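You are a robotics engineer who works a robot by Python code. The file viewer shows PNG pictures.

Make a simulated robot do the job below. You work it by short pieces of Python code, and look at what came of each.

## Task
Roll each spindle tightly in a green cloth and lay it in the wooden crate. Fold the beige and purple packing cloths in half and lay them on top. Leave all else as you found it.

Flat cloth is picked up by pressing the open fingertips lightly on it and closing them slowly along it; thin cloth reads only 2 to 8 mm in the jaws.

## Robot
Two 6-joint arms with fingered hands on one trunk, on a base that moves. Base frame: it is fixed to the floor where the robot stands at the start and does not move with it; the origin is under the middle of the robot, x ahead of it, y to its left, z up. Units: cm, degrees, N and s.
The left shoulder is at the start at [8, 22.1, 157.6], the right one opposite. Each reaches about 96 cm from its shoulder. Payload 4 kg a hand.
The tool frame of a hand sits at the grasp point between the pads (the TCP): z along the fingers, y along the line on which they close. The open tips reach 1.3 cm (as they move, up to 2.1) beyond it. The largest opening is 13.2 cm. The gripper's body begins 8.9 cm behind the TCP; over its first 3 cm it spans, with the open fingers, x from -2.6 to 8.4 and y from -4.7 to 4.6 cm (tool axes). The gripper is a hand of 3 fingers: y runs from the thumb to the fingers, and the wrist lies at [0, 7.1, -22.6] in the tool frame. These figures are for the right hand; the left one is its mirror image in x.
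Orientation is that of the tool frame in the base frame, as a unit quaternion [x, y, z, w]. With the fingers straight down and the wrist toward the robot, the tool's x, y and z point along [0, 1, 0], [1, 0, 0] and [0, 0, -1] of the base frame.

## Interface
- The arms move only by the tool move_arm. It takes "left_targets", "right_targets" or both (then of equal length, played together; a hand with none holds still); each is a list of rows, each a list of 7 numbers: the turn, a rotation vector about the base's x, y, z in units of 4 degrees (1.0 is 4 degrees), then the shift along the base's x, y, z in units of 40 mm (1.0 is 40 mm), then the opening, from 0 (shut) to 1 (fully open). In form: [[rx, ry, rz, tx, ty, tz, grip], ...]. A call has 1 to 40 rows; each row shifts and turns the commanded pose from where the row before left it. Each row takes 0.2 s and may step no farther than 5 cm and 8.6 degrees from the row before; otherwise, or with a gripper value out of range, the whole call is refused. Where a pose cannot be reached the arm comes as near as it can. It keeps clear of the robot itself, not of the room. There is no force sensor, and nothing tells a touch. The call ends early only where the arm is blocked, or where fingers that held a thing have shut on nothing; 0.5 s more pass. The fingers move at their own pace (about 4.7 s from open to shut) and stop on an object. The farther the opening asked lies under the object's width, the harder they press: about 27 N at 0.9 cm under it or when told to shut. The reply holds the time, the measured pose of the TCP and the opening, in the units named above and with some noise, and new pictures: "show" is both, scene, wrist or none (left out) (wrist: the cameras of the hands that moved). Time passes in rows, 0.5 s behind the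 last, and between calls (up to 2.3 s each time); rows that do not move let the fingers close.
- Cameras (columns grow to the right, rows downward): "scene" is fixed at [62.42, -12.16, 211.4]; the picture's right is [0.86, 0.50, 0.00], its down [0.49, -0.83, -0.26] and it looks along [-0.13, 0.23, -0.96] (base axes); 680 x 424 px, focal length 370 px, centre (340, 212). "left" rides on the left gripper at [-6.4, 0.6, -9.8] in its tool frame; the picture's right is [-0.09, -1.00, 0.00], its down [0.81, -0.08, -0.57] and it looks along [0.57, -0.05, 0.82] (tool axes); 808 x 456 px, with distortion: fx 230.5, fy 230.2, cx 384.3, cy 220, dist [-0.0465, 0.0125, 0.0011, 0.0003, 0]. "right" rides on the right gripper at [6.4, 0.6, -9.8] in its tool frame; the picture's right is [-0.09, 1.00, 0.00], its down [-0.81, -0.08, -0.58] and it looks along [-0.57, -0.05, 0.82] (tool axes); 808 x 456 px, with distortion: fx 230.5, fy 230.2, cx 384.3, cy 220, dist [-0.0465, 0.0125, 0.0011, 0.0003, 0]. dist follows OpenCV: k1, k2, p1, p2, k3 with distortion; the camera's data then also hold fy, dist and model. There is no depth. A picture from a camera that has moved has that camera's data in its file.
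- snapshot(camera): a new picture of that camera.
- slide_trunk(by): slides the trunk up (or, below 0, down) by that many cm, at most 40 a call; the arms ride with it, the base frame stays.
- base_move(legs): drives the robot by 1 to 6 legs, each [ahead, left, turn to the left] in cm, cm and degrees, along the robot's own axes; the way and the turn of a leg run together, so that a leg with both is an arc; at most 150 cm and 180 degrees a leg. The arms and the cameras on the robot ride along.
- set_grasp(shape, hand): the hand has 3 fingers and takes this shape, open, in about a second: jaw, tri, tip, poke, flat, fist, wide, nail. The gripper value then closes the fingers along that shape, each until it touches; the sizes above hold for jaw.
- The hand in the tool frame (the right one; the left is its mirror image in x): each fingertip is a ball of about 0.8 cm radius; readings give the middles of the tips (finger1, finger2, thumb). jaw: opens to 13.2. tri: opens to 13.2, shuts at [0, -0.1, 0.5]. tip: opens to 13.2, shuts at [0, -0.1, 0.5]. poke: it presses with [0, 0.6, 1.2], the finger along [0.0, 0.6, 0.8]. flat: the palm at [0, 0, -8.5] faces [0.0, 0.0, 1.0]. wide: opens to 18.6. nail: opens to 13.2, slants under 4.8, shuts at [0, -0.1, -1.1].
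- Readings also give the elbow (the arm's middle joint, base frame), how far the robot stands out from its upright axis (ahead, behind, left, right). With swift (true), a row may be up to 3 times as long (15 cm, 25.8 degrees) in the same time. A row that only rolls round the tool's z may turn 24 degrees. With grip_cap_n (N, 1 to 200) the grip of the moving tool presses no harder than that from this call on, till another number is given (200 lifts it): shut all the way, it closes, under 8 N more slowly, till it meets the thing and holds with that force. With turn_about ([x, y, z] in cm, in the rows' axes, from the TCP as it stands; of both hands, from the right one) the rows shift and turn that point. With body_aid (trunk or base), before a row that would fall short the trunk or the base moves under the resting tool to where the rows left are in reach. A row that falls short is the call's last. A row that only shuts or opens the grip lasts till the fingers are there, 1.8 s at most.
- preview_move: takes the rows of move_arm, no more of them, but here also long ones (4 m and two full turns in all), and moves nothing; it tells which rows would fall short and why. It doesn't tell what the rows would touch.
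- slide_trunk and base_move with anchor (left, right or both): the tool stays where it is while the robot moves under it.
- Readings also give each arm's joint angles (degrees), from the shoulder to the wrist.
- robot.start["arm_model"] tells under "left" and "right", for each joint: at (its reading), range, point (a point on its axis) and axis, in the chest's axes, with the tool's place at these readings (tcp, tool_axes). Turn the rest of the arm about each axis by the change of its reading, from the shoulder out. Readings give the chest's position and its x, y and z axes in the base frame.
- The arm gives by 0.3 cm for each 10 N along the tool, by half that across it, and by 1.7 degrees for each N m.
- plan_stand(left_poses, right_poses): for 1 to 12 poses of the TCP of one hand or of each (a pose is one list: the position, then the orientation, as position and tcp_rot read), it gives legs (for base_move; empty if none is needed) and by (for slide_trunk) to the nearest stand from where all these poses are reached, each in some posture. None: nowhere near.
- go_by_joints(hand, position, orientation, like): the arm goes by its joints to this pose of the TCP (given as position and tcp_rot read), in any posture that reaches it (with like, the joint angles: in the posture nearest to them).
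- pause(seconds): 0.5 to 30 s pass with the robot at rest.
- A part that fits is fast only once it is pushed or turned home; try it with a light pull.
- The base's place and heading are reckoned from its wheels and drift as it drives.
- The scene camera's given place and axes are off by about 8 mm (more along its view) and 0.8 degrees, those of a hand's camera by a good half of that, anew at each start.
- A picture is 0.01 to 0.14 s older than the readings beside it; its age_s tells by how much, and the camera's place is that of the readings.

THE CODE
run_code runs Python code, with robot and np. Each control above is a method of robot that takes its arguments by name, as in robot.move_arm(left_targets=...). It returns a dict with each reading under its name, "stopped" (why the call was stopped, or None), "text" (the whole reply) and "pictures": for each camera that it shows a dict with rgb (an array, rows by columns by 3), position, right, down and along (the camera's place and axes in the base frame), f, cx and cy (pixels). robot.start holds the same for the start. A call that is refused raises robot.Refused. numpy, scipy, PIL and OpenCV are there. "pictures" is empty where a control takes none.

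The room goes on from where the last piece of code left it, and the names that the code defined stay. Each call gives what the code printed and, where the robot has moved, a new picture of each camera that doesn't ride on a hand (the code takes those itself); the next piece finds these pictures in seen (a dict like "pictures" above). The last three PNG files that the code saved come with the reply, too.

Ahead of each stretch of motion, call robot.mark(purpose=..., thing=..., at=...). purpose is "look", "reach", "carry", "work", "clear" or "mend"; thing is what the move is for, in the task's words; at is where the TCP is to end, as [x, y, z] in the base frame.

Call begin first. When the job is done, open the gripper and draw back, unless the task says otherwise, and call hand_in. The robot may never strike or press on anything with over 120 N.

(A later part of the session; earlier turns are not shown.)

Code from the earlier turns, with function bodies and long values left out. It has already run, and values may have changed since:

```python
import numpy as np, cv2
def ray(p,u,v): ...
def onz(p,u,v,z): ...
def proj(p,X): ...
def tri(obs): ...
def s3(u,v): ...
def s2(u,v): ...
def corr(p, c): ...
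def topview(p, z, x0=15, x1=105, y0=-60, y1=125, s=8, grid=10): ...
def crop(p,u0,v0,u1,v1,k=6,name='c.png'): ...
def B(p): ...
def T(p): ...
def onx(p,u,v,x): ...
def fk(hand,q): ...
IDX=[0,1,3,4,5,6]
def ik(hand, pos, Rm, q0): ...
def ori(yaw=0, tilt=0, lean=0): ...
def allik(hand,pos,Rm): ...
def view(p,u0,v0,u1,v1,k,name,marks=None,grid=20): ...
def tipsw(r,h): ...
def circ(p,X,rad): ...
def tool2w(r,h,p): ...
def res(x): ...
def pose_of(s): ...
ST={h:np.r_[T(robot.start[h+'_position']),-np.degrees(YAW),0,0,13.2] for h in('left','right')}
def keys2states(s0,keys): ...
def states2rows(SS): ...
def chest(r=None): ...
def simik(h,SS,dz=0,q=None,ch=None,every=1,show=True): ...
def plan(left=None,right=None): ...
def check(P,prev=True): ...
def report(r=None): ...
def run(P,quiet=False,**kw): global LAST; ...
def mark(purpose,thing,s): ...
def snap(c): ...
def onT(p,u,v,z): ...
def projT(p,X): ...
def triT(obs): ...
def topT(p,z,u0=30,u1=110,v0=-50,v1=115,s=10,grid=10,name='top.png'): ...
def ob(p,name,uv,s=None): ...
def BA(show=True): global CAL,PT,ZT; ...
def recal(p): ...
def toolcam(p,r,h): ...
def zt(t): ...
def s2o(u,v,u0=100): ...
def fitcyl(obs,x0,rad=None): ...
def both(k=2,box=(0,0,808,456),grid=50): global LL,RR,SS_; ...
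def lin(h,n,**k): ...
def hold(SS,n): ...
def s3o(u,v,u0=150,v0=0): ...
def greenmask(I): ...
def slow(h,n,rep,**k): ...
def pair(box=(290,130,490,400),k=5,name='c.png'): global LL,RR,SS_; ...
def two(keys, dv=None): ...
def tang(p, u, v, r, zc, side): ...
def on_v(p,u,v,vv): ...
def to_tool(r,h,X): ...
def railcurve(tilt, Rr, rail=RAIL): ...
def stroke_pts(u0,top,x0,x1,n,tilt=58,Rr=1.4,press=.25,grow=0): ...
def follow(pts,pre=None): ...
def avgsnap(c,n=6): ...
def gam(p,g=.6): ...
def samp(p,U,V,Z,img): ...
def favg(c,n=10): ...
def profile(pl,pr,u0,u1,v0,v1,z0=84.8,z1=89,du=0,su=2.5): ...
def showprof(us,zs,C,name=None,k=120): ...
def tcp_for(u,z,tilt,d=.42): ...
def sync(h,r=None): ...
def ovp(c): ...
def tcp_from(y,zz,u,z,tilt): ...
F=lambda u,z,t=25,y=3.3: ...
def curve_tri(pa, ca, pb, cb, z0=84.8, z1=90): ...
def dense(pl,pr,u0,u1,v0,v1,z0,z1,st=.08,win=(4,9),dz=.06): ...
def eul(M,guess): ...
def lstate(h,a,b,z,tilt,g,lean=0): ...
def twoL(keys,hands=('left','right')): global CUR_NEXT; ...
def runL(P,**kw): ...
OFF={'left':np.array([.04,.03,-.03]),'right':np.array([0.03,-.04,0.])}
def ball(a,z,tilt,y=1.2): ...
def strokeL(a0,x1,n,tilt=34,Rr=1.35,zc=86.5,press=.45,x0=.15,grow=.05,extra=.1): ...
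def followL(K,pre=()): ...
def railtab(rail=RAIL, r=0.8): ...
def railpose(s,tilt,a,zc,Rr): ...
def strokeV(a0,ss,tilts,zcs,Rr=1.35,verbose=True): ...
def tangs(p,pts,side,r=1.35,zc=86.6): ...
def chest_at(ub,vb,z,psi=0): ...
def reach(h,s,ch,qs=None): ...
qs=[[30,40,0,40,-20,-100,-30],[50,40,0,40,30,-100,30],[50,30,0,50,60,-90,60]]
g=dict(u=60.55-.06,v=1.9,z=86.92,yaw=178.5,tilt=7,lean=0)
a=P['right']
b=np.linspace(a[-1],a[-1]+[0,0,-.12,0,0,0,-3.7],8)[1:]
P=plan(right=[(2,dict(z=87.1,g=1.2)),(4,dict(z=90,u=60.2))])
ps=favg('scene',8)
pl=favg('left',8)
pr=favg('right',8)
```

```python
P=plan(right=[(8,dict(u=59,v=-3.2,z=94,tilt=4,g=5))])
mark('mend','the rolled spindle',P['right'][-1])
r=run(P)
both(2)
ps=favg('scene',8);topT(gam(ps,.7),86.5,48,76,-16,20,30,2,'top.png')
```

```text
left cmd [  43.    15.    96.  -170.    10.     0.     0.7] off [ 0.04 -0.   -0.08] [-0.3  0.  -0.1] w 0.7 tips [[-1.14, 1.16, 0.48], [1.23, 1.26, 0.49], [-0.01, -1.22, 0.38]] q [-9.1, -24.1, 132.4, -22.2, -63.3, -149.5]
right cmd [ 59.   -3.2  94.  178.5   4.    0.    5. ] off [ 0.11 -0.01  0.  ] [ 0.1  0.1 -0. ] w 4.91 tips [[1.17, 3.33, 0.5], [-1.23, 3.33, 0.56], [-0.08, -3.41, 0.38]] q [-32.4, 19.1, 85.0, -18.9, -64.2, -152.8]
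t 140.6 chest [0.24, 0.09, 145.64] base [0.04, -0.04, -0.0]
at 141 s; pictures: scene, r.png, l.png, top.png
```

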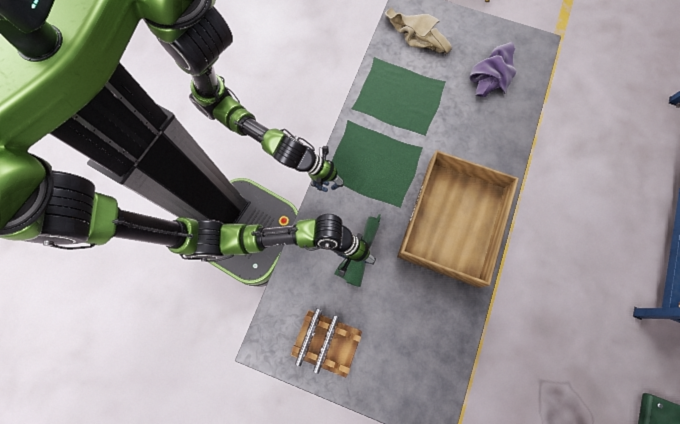

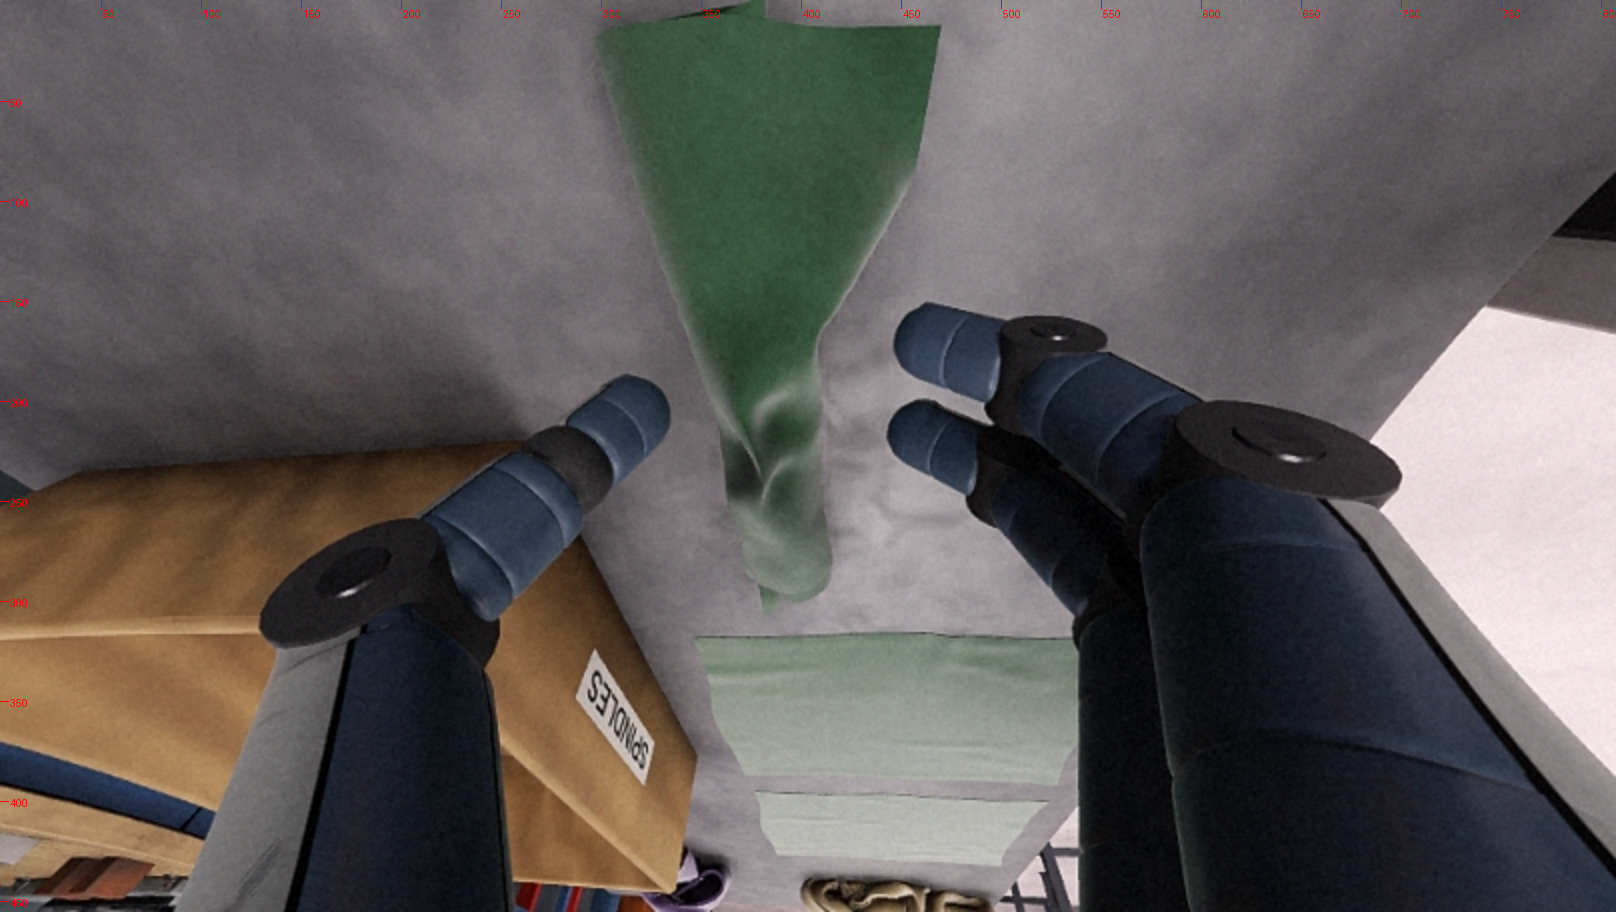

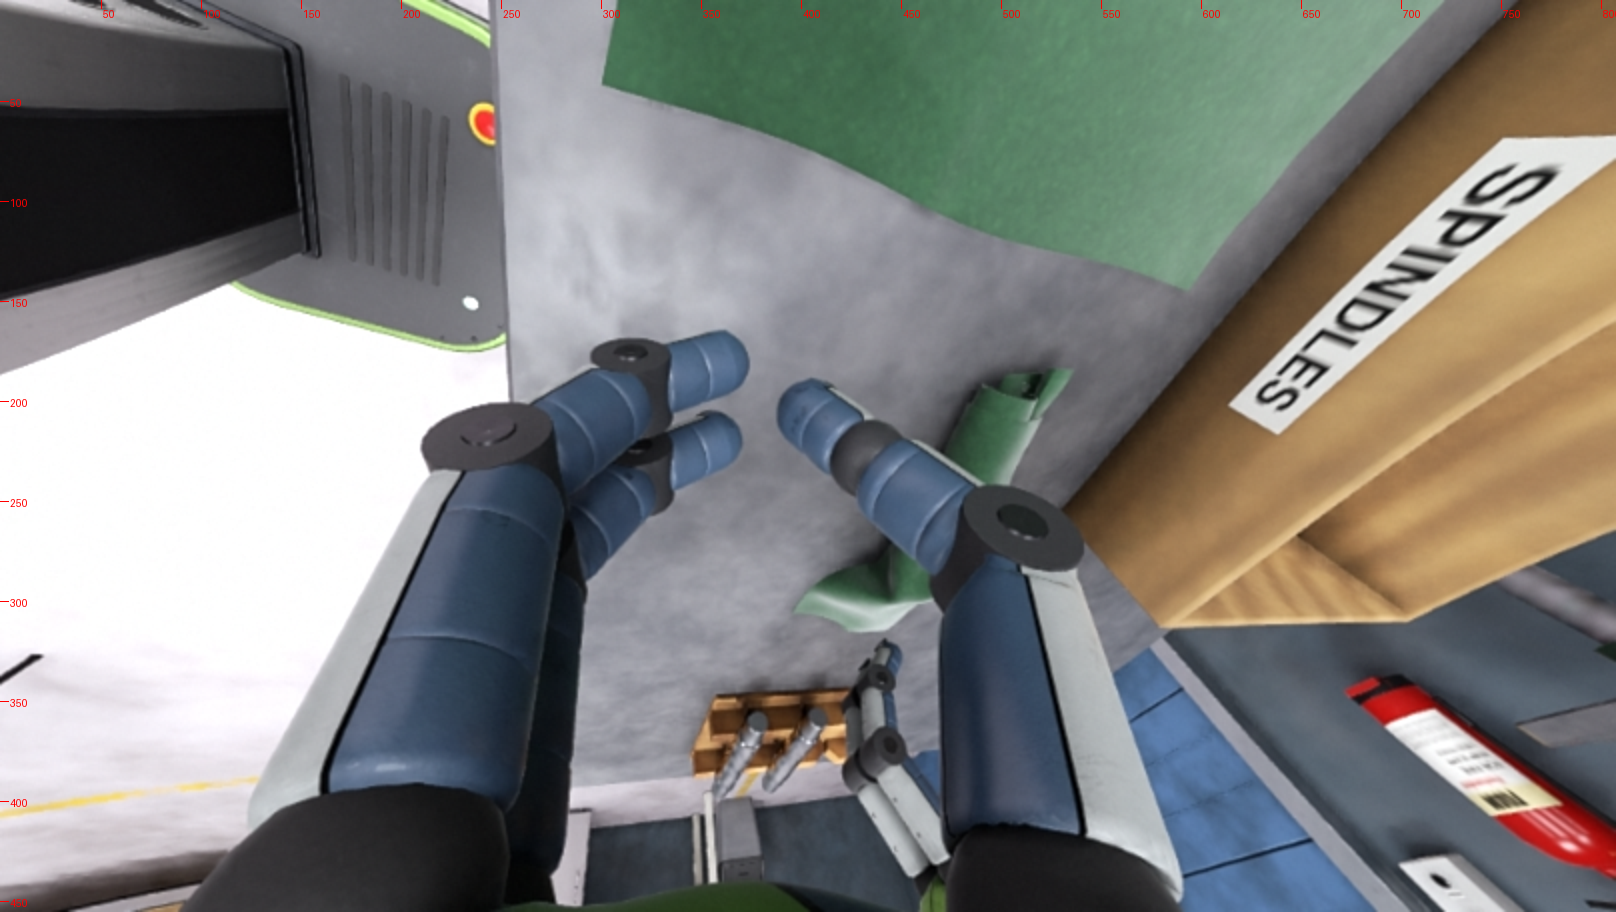

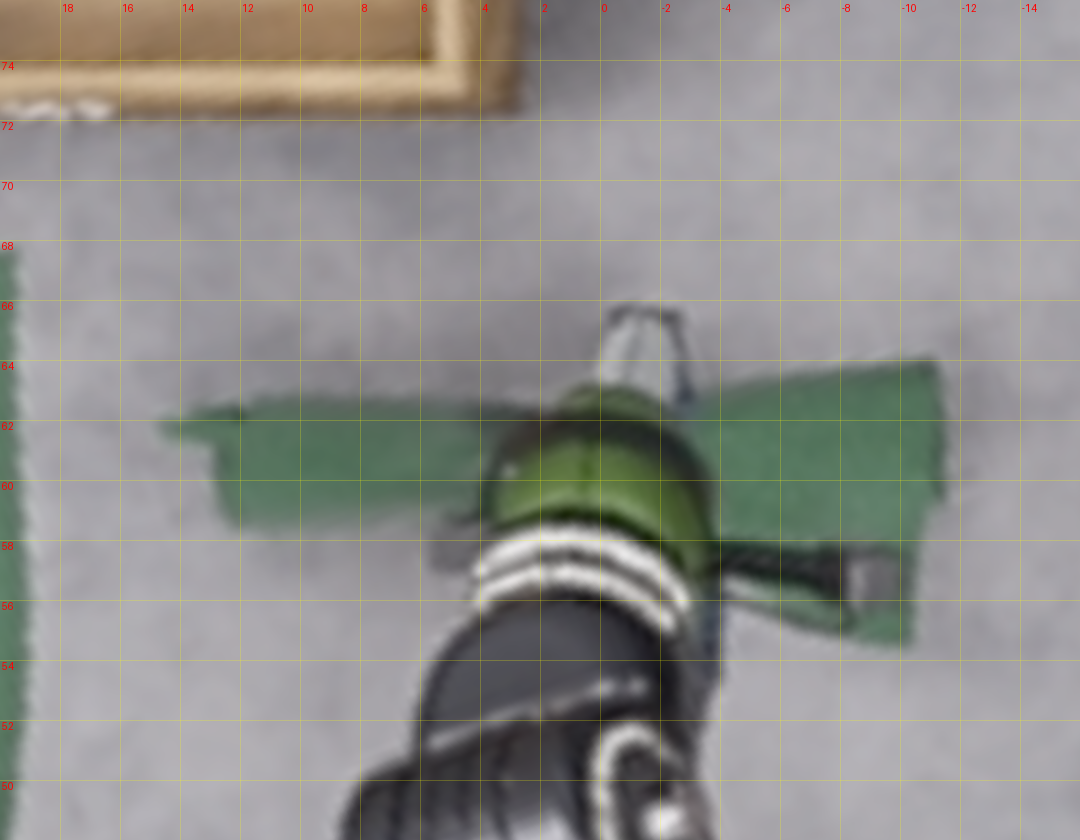

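```python
print([onT(RR,*s2(*q),85.3).round(1) for q in[(941,26),(917,170),(870,255),(820,340)]])
tangs(RR,[(819,360),(822,430),(828,520),(832,570)],-1,1.5,86.6)
tangs(RR,[(597,35),(650,210),(700,370),(722,440),(735,520),(746,570)],1,1.5,86.6)
P=plan(left=[(12,dict(u=60.5,v=7.3,z=91,yaw=-180,tilt=0,lean=0,g=5.5))],right=[(12,dict(u=59.6,v=-4,z=91,yaw=180,tilt=0,lean=0,g=7.9))])
check(P)
```

```text
[array([ 54.4, -10.2,  85.3]), array([54.9, -6.7, 85.3]), array([56.4, -4.1, 85.3]), array([58.3, -1.1, 85.3])]
[(59.88, -0.8), (59.92, 2.3), (59.88, 7.5), (59.81, 11.2)]
[(62.19, -10.9), (61.86, -6.6), (61.38, -1.0), (61.11, 2.3), (61.3, 6.9), (61.3, 10.6)]
left 12 rows, max turn 1.8, max shift 2.4
left ik err max 0.00 at 12 min [  -9.  -23.   93.  -22.  -67. -161.] max [  -9.   10.  132.  -12.  -64. -150.] step [0. 4. 5. 1. 1. 1.] end [  -9.   10.   93.  -12.  -65. -161.]
right 12 rows, max turn 0.5, max shift 0.4
right ik err max 0.00 at 7 min [ -32.   19.   77.  -19.  -64. -156.] max [ -30.   22.   84.  -15.  -61. -153.] step [0. 0. 1. 0. 0. 0.] end [ -30.   22.   77.  -15.  -61. -156.]
every row is in reach
left fingertips at the last pose, as now bent (base frame): [[57.3, 17.5, 90.5], [57.7, 15.2, 90.5], [60.0, 16.8, 90.6]]
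right fingertips at the last pose, as now bent (base frame): [[56.5, 3.5, 90.5], [56.1, 5.9, 90.5], [62.9, 5.7, 90.6]]
at 141 s; pictures: scene
```

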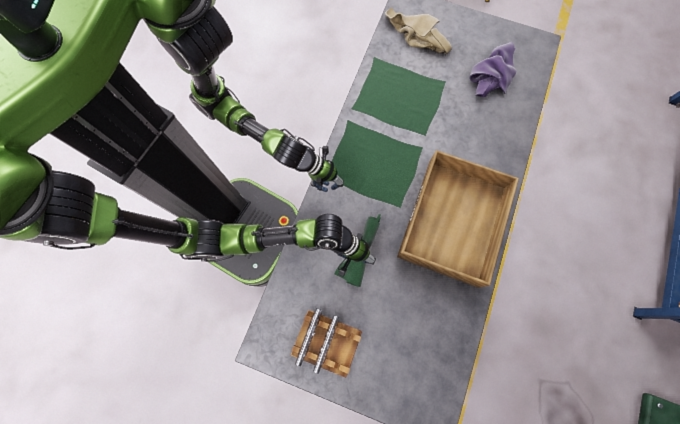

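```python
P=plan(left=[(11,dict(u=60.2,v=7.4,z=91.5,yaw=-180,tilt=0,lean=0,g=5.6)),(6,dict(u=60.52,v=7.3,z=86.5))],
       right=[(11,dict(u=59.5,v=-4,z=91.5,yaw=180,tilt=0,lean=0,g=8.0)),(6,dict(z=86.5))])
mark('mend','the rolled spindle: scoop it with both hands',P['right'][-1])
r=run(P)
both(2)
```

```text
left cmd [  60.52    7.3    86.5  -180.      0.      0.      5.6 ] off [ 0.05  0.04 -0.03] [-0.1  0.1  0.2] w 5.46 tips [[-1.18, 3.54, 0.7], [1.21, 3.46, 0.62], [0.0, -3.7, 0.39]] q [-8.7, 9.0, 87.4, -13.3, -58.3, -159.1]
right cmd [ 59.5  -4.   86.5 180.    0.    0.    8. ] off [ 0.08 -0.07  0.  ] [0.  0.  0.1] w 7.92 tips [[1.26, 4.75, 0.5], [-1.23, 4.72, 0.49], [0.01, -4.82, 0.47]] q [-30.5, 21.1, 70.5, -17.0, -54.7, -153.2]
t 144.5 chest [0.37, 0.08, 145.64] base [0.04, -0.04, -0.0]
at 144 s; pictures: scene, r.png, l.png
```

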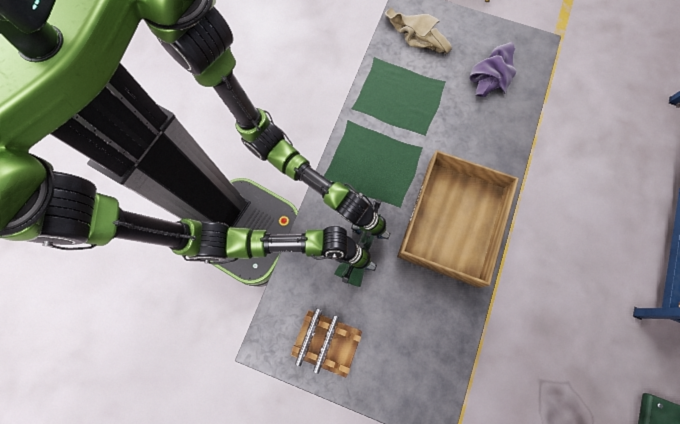

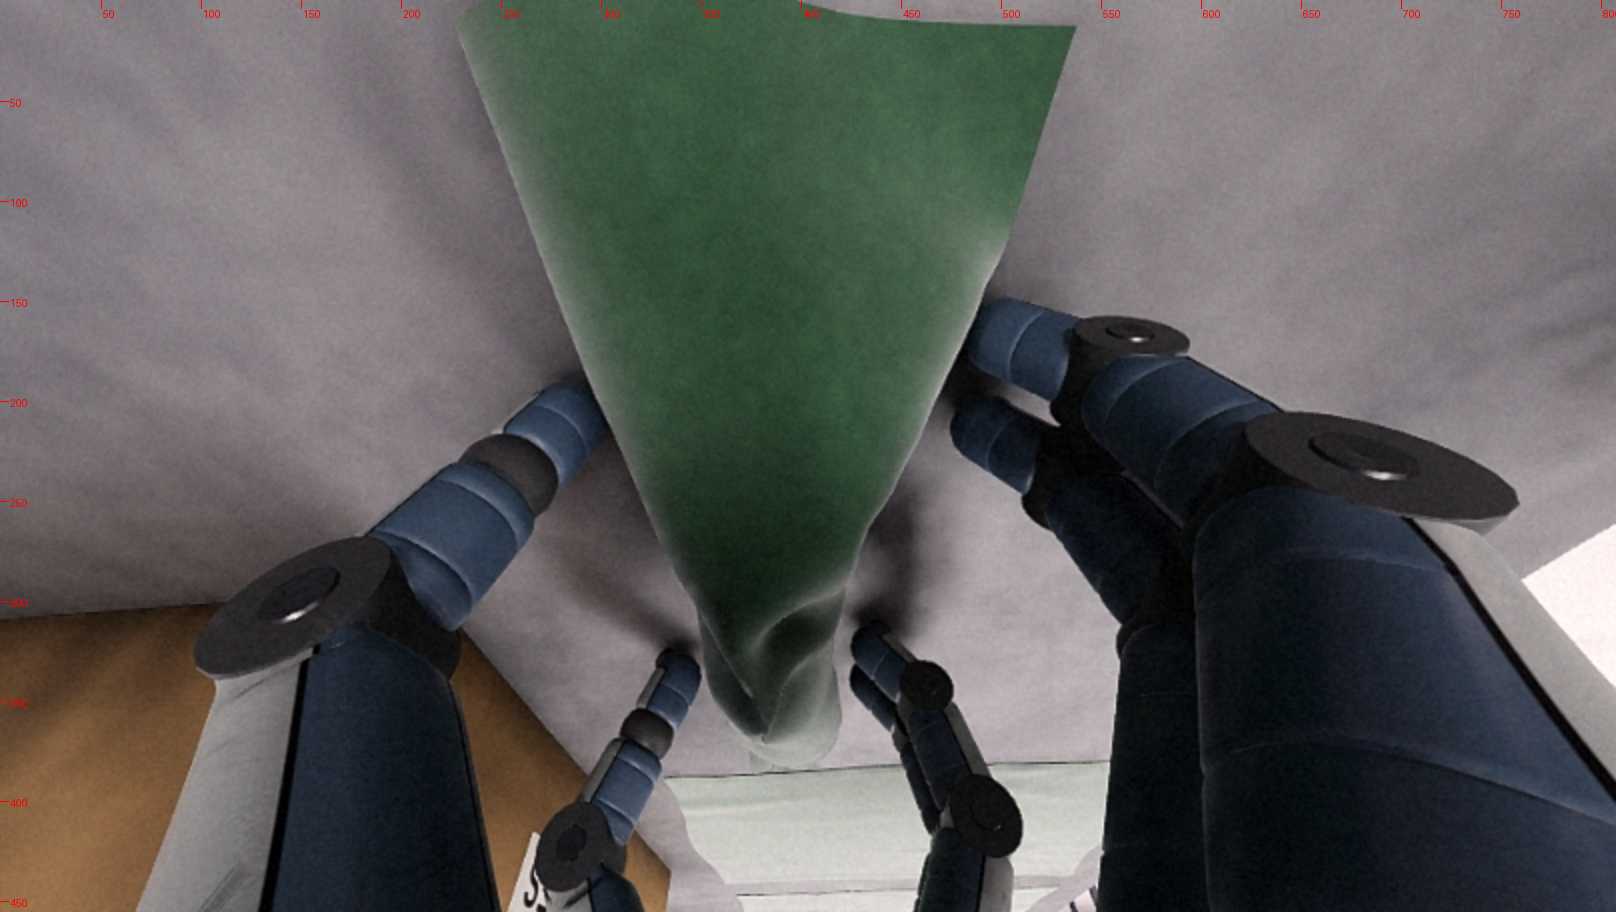

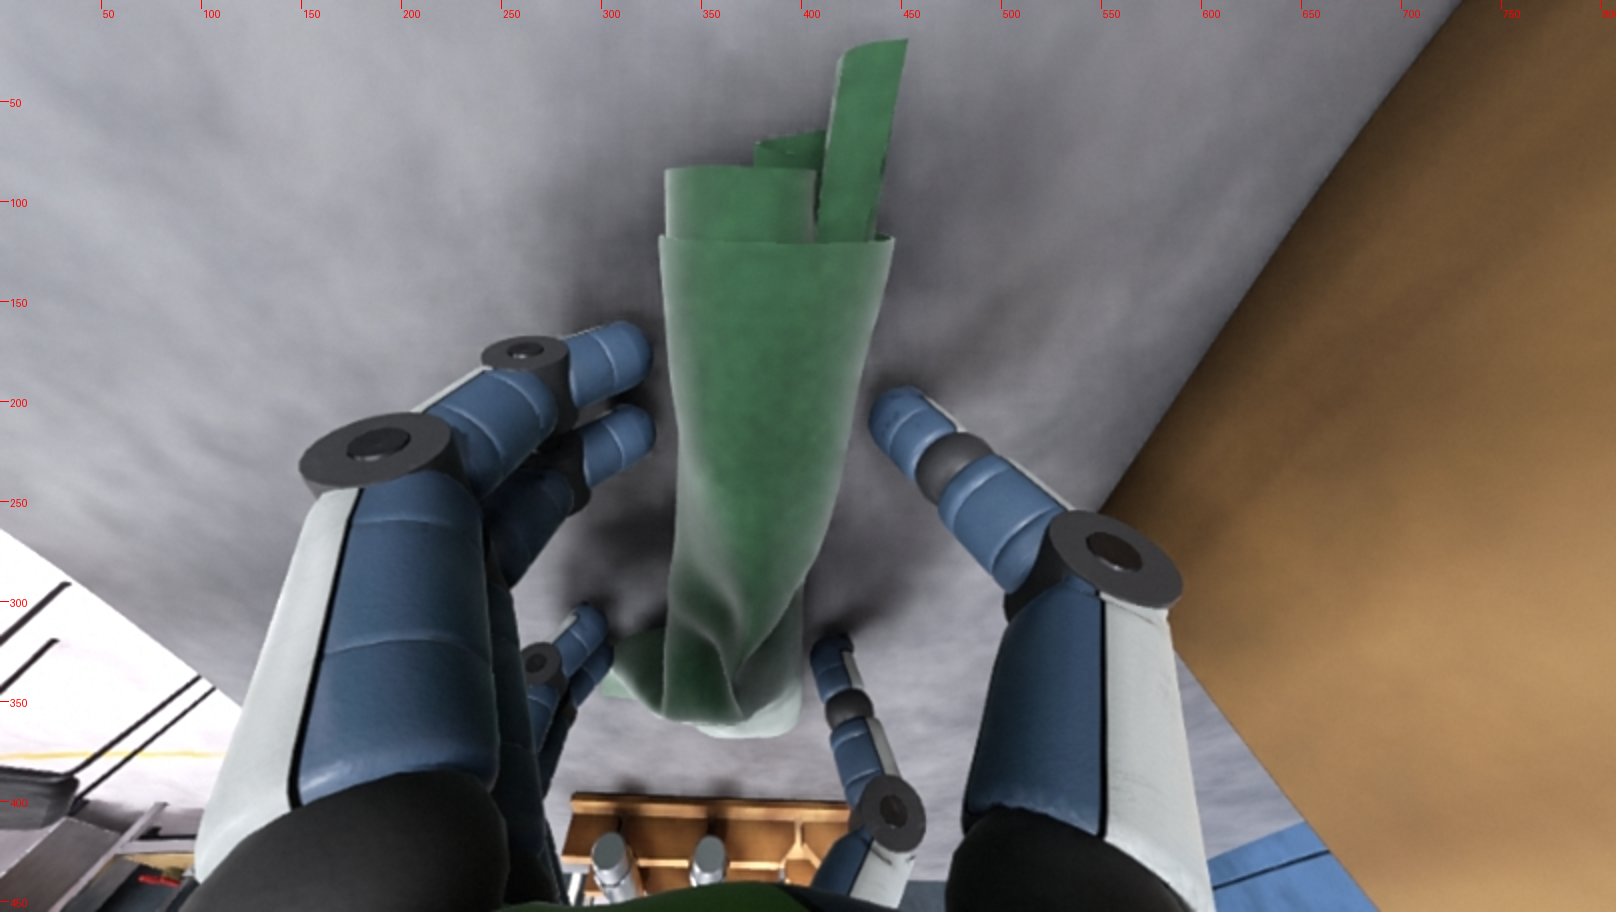

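```python
def pw(h,keys):
    # piecewise linear
    S=[ST[h].copy()]
    for n,k in keys:
        s1=S[-1].copy()
        for a,b in k.items(): s1['u v z yaw tilt lean g'.split().index(a)]=b
        S+=list(np.linspace(S[-1],s1,n+1)[1:])
    return np.array(S)
P=plan(left=pw('left',[(2,dict(z=86.25,tilt=-1.5)),(4,dict(g=5.0)),(5,dict(g=3.2,z=86.15)),(5,dict(g=1.0,z=85.95)),(2,{})]),
       right=pw('right',[(2,dict(z=86.2,tilt=-1)),(9,dict(u=60.55,g=3.2,z=86.15,tilt=-1.5)),(5,dict(g=1.0,z=85.95)),(2,{})]))
r=run(P)
both(2)
```

```text
left cmd [  60.52    7.3    85.95 -180.     -1.5     0.      1.  ] off [ 0.03 -0.01  0.23] [ 0.  -0.1  0.2] w 1.17 tips [[-1.19, 0.98, 0.34], [1.24, 0.85, 0.27], [-0.02, -0.51, -0.03]] q [-8.5, 10.0, 85.7, -12.8, -58.9, -159.4]
right cmd [ 60.55  -4.    85.95 180.    -1.5    0.     1.  ] off [ 0.17 -0.03  0.33] [-0.3 -0.3  0.2] w 0.9 tips [[1.3, 0.89, 0.39], [-1.2, 1.04, 0.39], [0.04, -0.77, 0.23]] q [-30.0, 24.3, 65.4, -16.3, -54.0, -153.7]
t 149.3 chest [0.18, 0.04, 145.65] base [0.04, -0.04, -0.0]
at 149 s; pictures: scene, r.png, l.png
```

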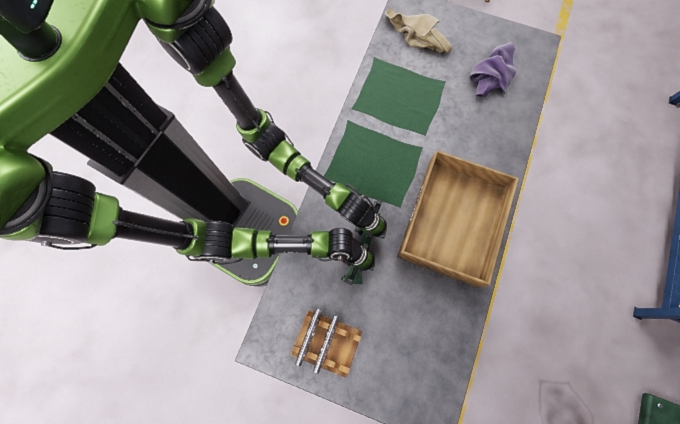

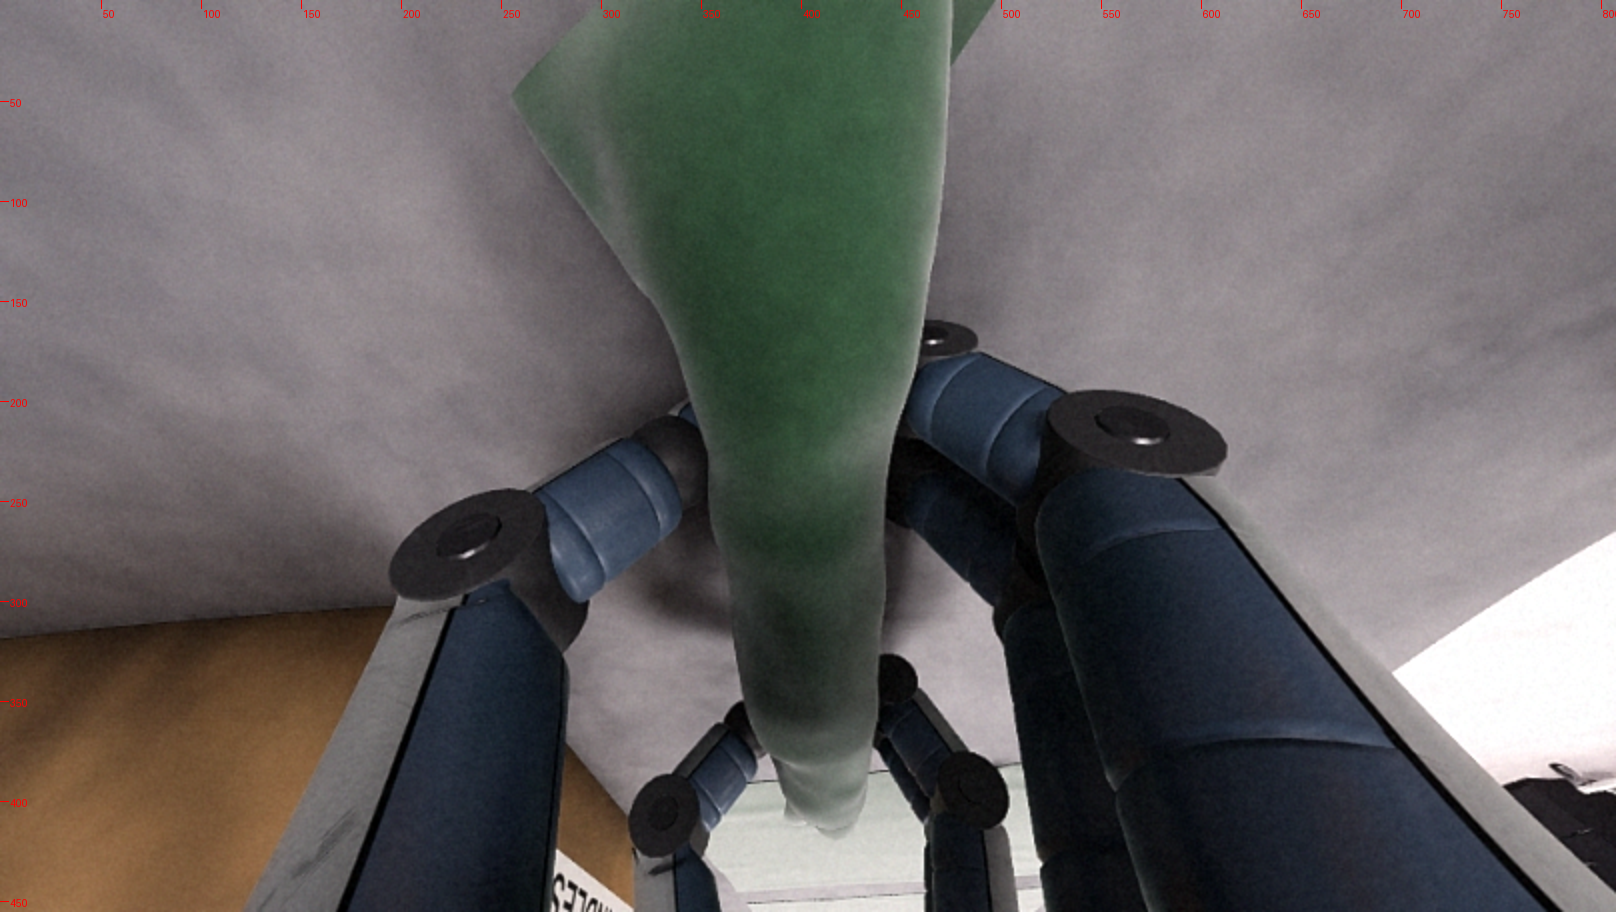

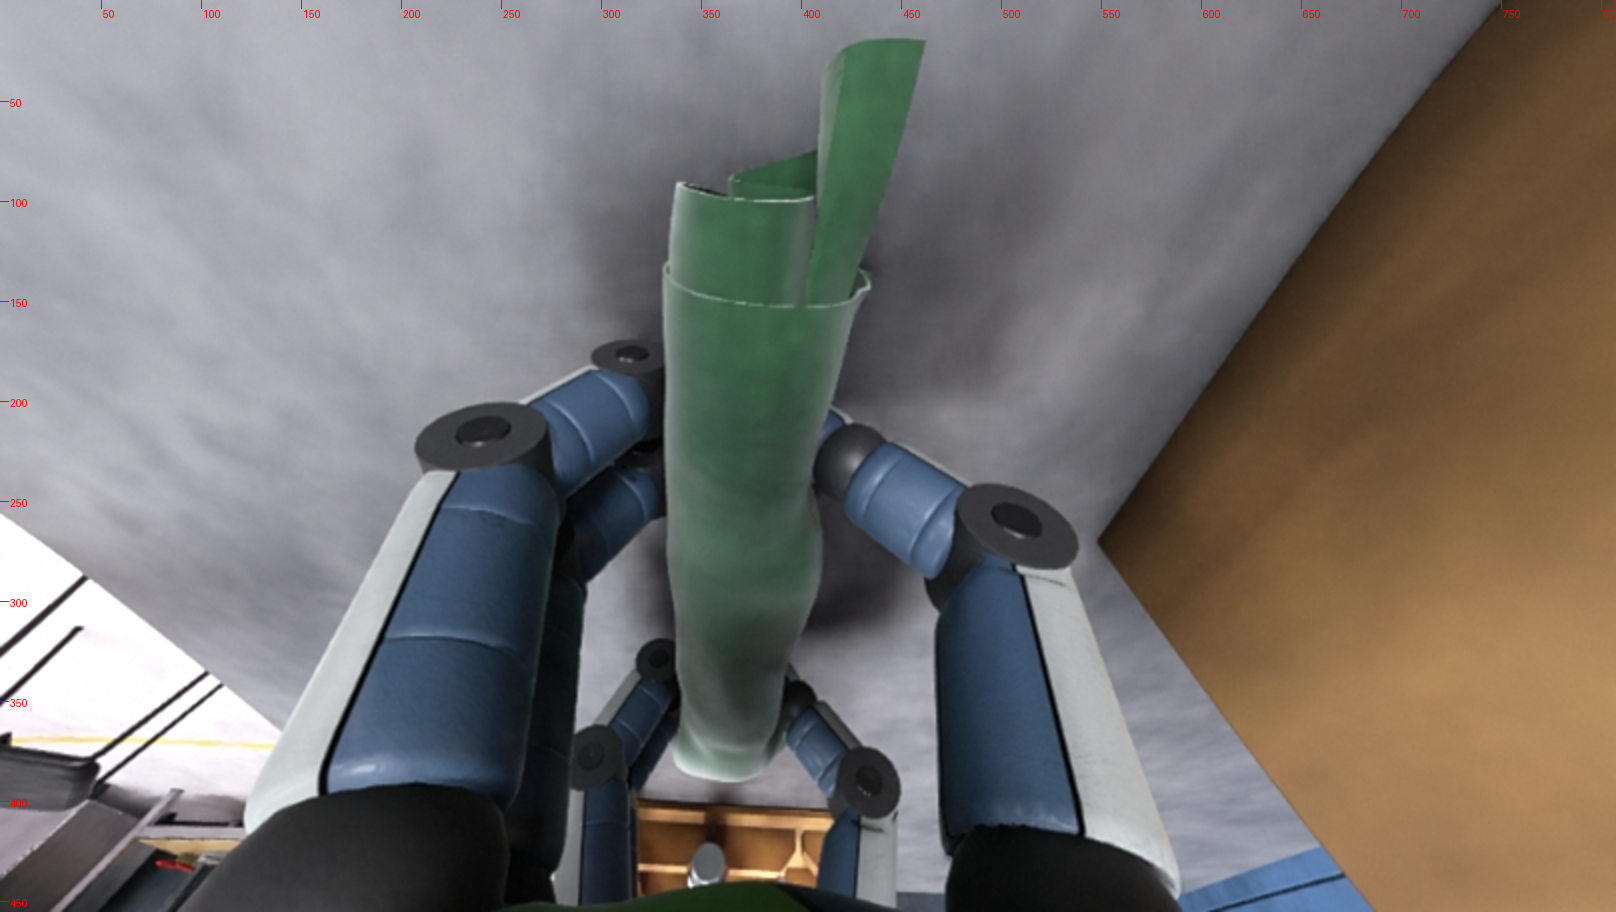

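```python
P=plan(left=[(7,dict(z=92,u=59))],right=[(7,dict(z=92,u=59.03))])
mark('carry','the rolled spindle, to the crate',[93,22,88])
r=run(P)
both(2)
ps=favg('scene',8);topT(gam(ps,.7),92,46,74,-16,20,30,2,'top.png')
```

```text
left cmd [  59.     7.3   92.  -180.    -1.5    0.     1. ] off [ 0.06  0.04 -0.06] [-0.  -0.   0.2] w 0.62 tips [[-1.11, 1.28, 0.6], [1.22, 1.33, 0.61], [-0.05, -1.35, 0.49]] q [-9.1, 8.2, 97.8, -12.1, -69.2, -161.2]
right cmd [ 59.03  -4.    92.   180.    -1.5    0.     1.  ] off [ 0.17 -0.01 -0.1 ] [-0.5 -0.1  0.1] w 0.7 tips [[1.15, 1.18, 0.51], [-1.21, 1.48, 0.5], [-0.01, -1.21, 0.37]] q [-30.7, 21.4, 79.4, -15.2, -65.0, -156.4]
t 151.3 chest [0.45, 0.1, 145.63] base [0.04, -0.04, -0.0]
at 152 s; pictures: scene, r.png, l.png, top.png
```

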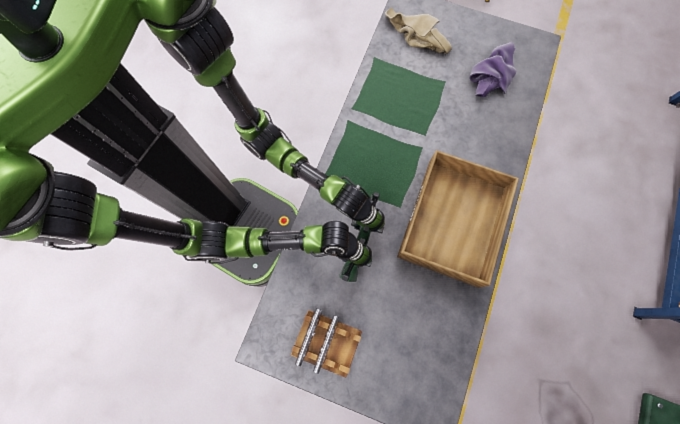

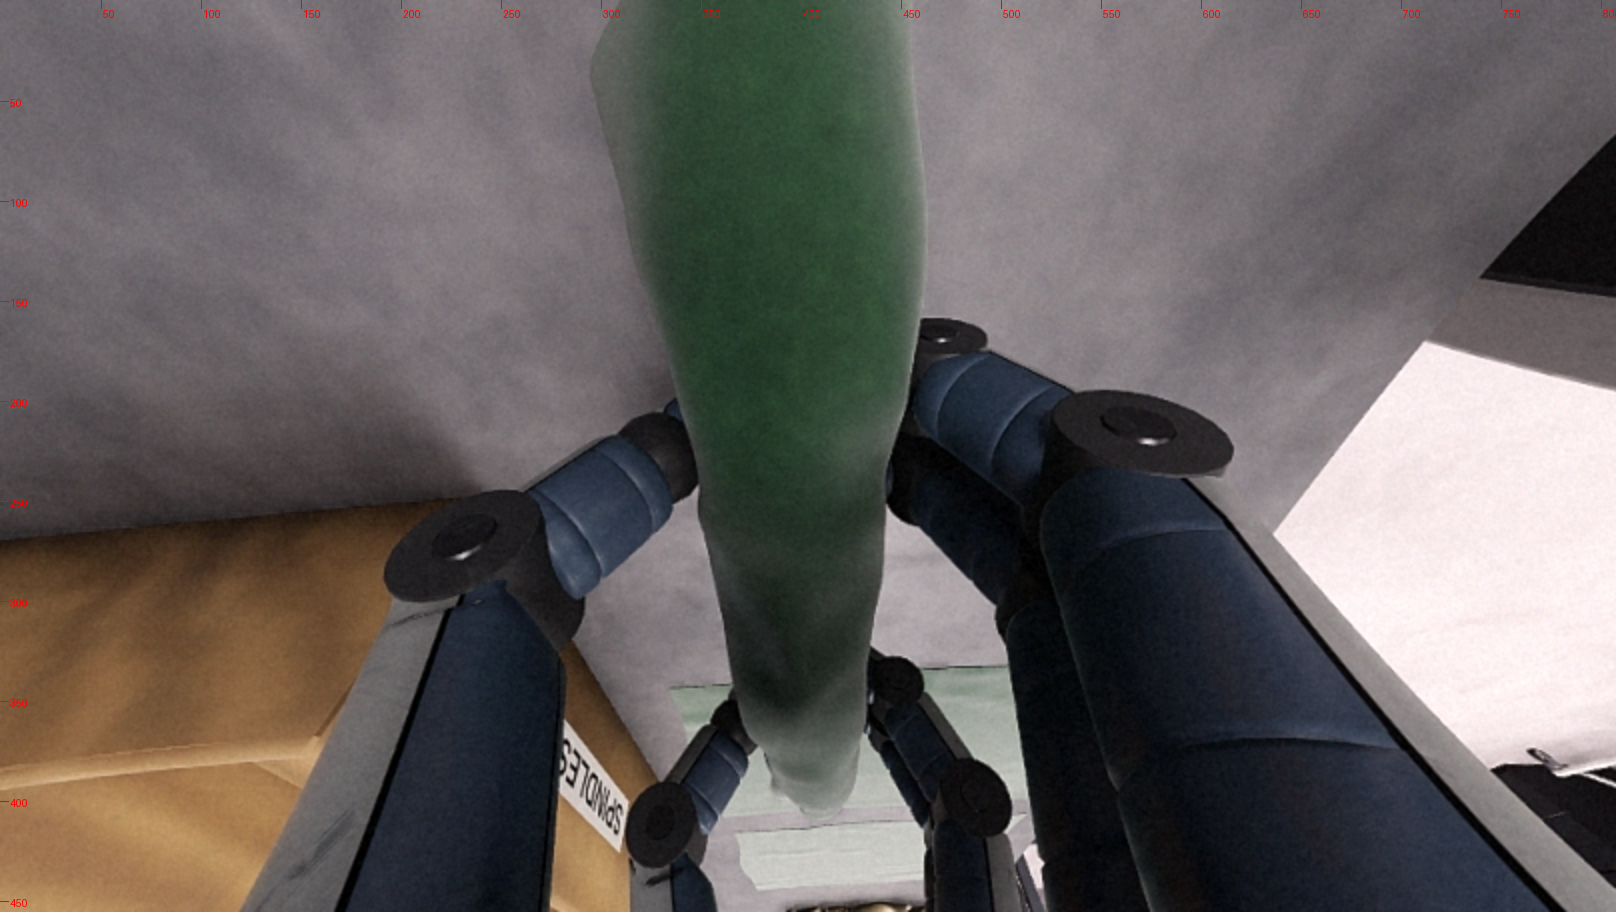

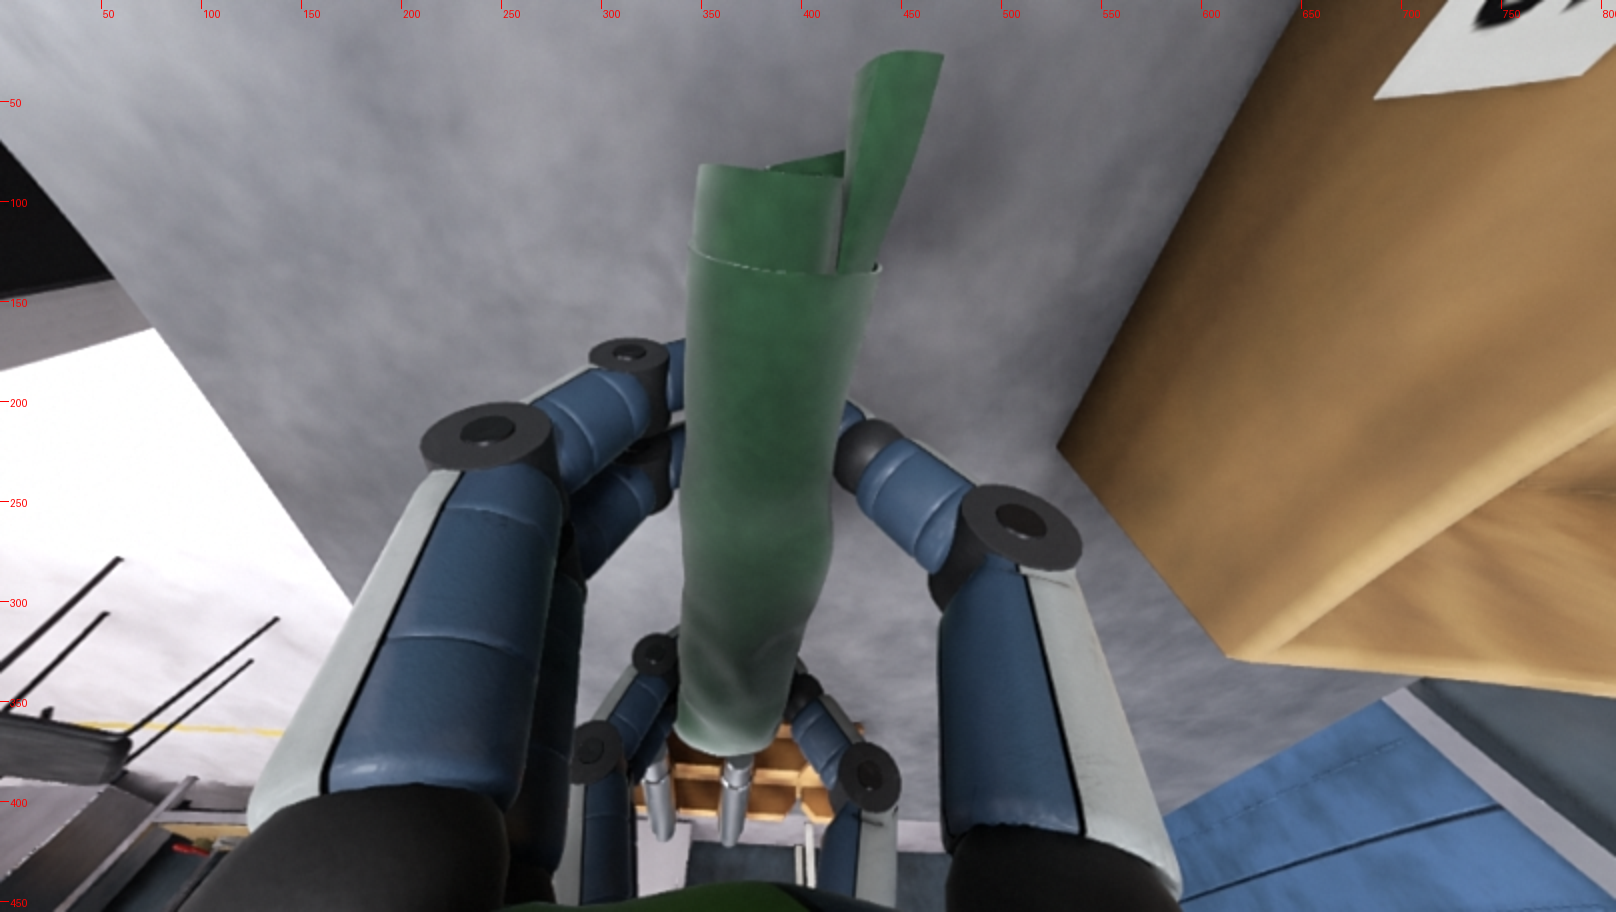

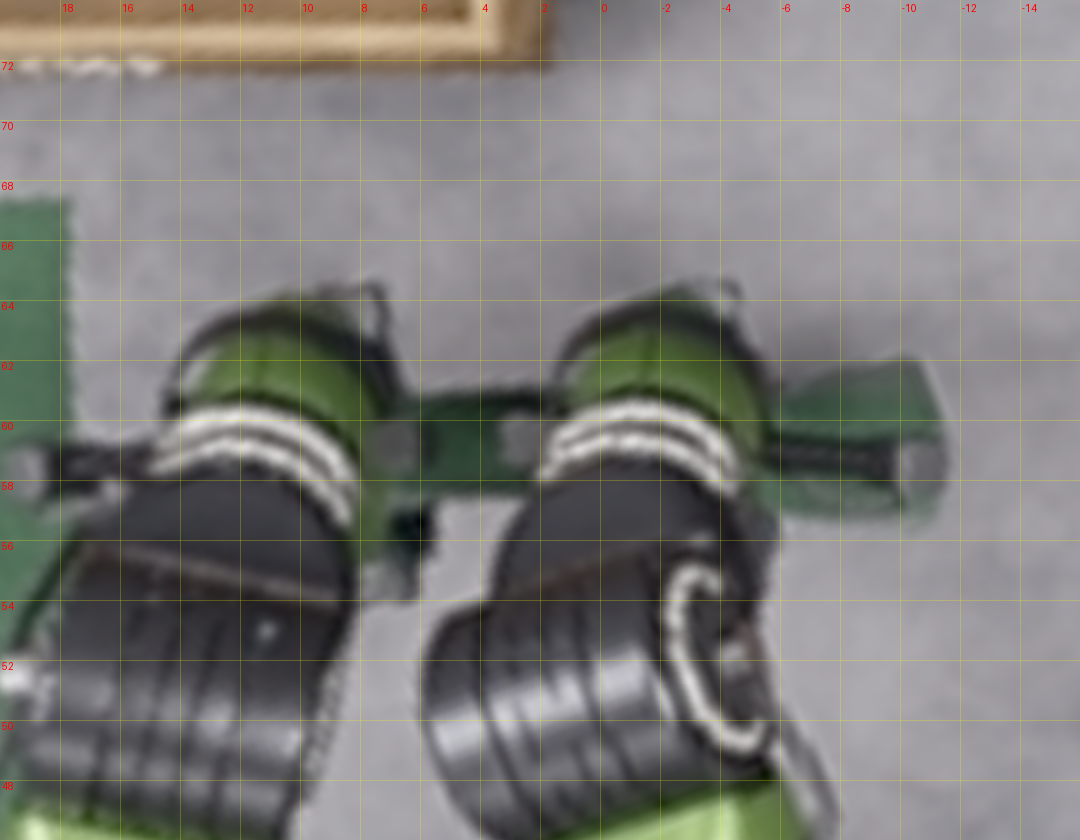

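```python
for ub,vb,z in((15,30,145.6),(17,30,145.6),(15,30,142),(15,28,143),(17,28,145.6)):
    ch=chest_at(ub,vb,z);print('base',ub,vb,z)
    for nm,(u,vm,zz,t,dv) in dict(far=(91.4,24,87.3,12,5.65),far20=(91.4,24,87.3,20,5.65),farhi=(88,24,99,15,5.65),mid=(85.8,24,87.3,5,5.65),near=(80,24,87.3,0,5.65),pinch=(41,32.7,86.3,-1.5,6.2),over=(52,32.7,88,-14,6.2),pull=(44,32.7,87,-25,6.2),s33=(44,32.7,89,33,5.2),scoop=(62,32.7,86,-1.5,5.2)).items():
        q,e=reach('left',[u,vm+dv,zz,-180,t,0,3],ch);q2,e2=reach('right',[u,vm-dv,zz,180,t,0,3],ch)
        print('  ',nm,q[IDX].round().astype(int),round(e,2),q2[IDX].round().astype(int),round(e2,2))
    for u,t in((54.15,16),(54.15,22),(60.2,16)):
        q,e=reach('right',[u,-31.65,88.7,0,t,0,3],ch,qs);print('   rack',u,t,q[IDX].round().astype(int),round(e,2))
```

```text
base 15 30 145.6
   far [ -21   53   12  -50  -22 -119] 0.04 [ -10   36   44  -17  -29 -159] 0.0
   far20 [ -22   41   32  -53  -24 -117] 0.0 [ -11   30   50  -24  -23 -152] 0.0
   farhi [ -23   32   70  -24  -51 -151] 0.0 [ -11   26   79  -12  -51 -166] 0.0
   mid [ -22   36   45  -24  -42 -145] 0.0 [ -11   28   59  -11  -43 -164] 0.0
   near [ -24   28   61  -19  -53 -149] 0.0 [ -12   21   71   -9  -54 -165] 0.0
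   pinch [ -48  -32  124  -30  -67 -126] 0.0 [ -57  -25  120  -33  -74 -119] 0.0
   over [ -25  -11  113  -11  -79 -155] 0.0 [ -34   -7  109  -14  -81 -147] 0.0
   pull [ -28  -16  115   -7  -86 -152] 0.0 [ -37  -11  111   -9  -88 -143] 0.0
   s33 [-78 -36 117 -74 -76 -85] 0.0 [-81 -27 113 -73 -80 -88] 0.0
   scoop [ -23   -4  101  -16  -62 -154] 0.0 [ -31    0   97  -21  -64 -146] 0.0
   rack 54.15 16 [  51   20   77  -20 -112  -56] 0.0
   rack 54.15 22 [  53   18   81  -15 -109  -57] 0.0
   rack 60.2 16 [  46   27   66  -18 -110  -50] 0.0
base 17 30 145.6
   far [ -22   40   36  -35  -31 -135] 0.0 [ -11   31   52  -16  -33 -160] 0.0
   far20 [ -23   34   43  -47  -28 -125] 0.0 [ -11   26   57  -23  -26 -154] 0.0
   farhi [ -24   29   75  -24  -54 -151] 0.0 [ -12   23   84  -12  -53 -166] 0.0
   mid [ -23   32   53  -23  -45 -146] 0.0 [ -11   25   65  -11  -46 -164] 0.0
   near [ -25   24   66  -19  -55 -149] 0.0 [ -12   18   76   -9  -55 -165] 0.0
   pinch [ -53  -34  125  -32  -69 -121] 0.0 [ -62  -26  121  -34  -76 -115] 0.0
   over [ -27  -14  115  -12  -79 -153] 0.0 [ -36   -9  111  -15  -81 -145] 0.0
   pull [ -30  -19  117   -7  -86 -150] 0.0 [ -40  -14  113   -9  -88 -141] 0.0
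   s33 [-85 -36 117 -74 -83 -83] 0.0 [-87 -28 113 -73 -85 -86] 0.0
   scoop [ -25   -6  104  -17  -63 -152] 0.0 [ -32   -2  100  -21  -65 -144] 0.0
   rack 54.15 16 [  53   18   80  -21 -112  -58] 0.0
   rack 54.15 22 [  55   16   83  -16 -109  -59] 0.0
   rack 60.2 16 [  48   25   70  -19 -111  -52] 0.0
base 15 30 142
   far [ -21   43   38  -30  -34 -140] 0.0 [ -10   34   53  -14  -37 -163] 0.0
   far20 [ -22   37   46  -40  -31 -132] 0.0 [ -11   29   59  -19  -30 -158] 0.0
   farhi [ -23   33   74  -23  -56 -153] 0.0 [ -11   27   84  -11  -57 -167] 0.0
   mid [ -22   35   54  -21  -48 -149] 0.0 [ -11   28   66  -10  -50 -166] 0.0
   near [ -24   27   68  -18  -59 -152] 0.0 [ -12   21   78   -9  -60 -167] 0.0
   pinch [ -48  -32  130  -29  -72 -129] 0.0 [ -57  -25  125  -32  -79 -123] 0.0
   over [ -25  -10  118  -11  -85 -156] 0.0 [ -34   -6  114  -14  -87 -148] 0.0
   pull [ -28  -15  121   -7  -92 -153] 0.0 [ -37  -11  117   -9  -94 -144] 0.0
   s33 [-78 -37 124 -73 -77 -91] 0.0 [-81 -28 119 -72 -82 -94] 0.0
   scoop [ -23   -3  107  -15  -68 -155] 0.0 [ -31    0  103  -20  -70 -148] 0.0
   rack 54.15 16 [  51   20   83  -21 -115  -59] 0.73
   rack 54.15 22 [  53   18   86  -16 -114  -58] 0.0
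   rack 60.2 16 [  46   27   72  -19 -115  -52] 0.12
base 15 28 143
   far [ -20   41   38  -29  -33 -143] 0.0 [ -12   35   49  -17  -35 -158] 0.0
   far20 [ -21   35   46  -39  -29 -134] 0.0 [ -13   30   55  -24  -28 -152] 0.0
   farhi [ -21   31   75  -21  -55 -155] 0.0 [ -13   27   81  -13  -55 -165] 0.0
   mid [ -21   33   55  -20  -47 -151] 0.0 [ -13   29   63  -12  -48 -162] 0.0
   near [ -22   26   68  -17  -58 -154] 0.0 [ -14   22   75  -10  -58 -164] 0.0
   pinch [ -43  -34  129  -27  -67 -132] 0.0 [ -60  -22  122  -33  -80 -120] 0.0
   over [ -22  -12  118   -9  -82 -159] 0.0 [ -36   -4  111  -15  -86 -145] 0.0
   pull [ -25  -17  120   -6  -90 -156] 0.0 [ -40   -9  114   -9  -93 -141] 0.0
   s33 [-76 -40 123 -74 -74 -88] 0.0 [-82 -25 116 -73 -82 -93] 0.0
   scoop [ -20   -5  106  -14  -66 -158] 0.0 [ -33    2   99  -21  -69 -145] 0.0
   rack 54.15 16 [  50   17   85  -20 -115  -57] 0.74
   rack 54.15 22 [  52   15   88  -16 -114  -57] 0.0
   rack 60.2 16 [  45   25   75  -19 -115  -50] 0.22
base 17 28 145.6
   far [ -20   38   40  -31  -32 -140] 0.0 [ -13   32   51  -19  -33 -156] 0.0
   far20 [ -21   32   47  -42  -28 -130] 0.0 [ -13   27   56  -27  -26 -149] 0.0
   farhi [ -22   27   77  -22  -54 -153] 0.0 [ -14   23   83  -14  -53 -163] 0.0
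   mid [ -21   30   56  -21  -45 -149] 0.0 [ -13   25   64  -13  -46 -161] 0.0
   near [ -23   23   69  -18  -55 -152] 0.0 [ -14   18   75  -11  -55 -162] 0.0
   pinch [ -49  -36  126  -31  -65 -124] 0.0 [ -64  -24  119  -35  -79 -114] 0.0
   over [ -23  -15  116  -10  -78 -157] 0.0 [ -38   -7  110  -16  -82 -142] 0.0
   pull [ -26  -20  118   -7  -85 -154] 0.0 [ -42  -12  112  -10  -89 -138] 0.0
   s33 [-85 -39 118 -74 -82 -81] 0.0 [-87 -25 111 -73 -86 -87] 0.0
   scoop [ -22   -8  105  -15  -62 -156] 0.0 [ -35   -1   98  -23  -66 -142] 0.0
   rack 54.15 16 [  51   16   84  -20 -113  -57] 0.0
   rack 54.15 22 [  54   13   87  -16 -110  -58] 0.0
   rack 60.2 16 [  46   22   74  -19 -112  -51] 0.0
at 152 s; pictures: none, as the robot has not moved
```

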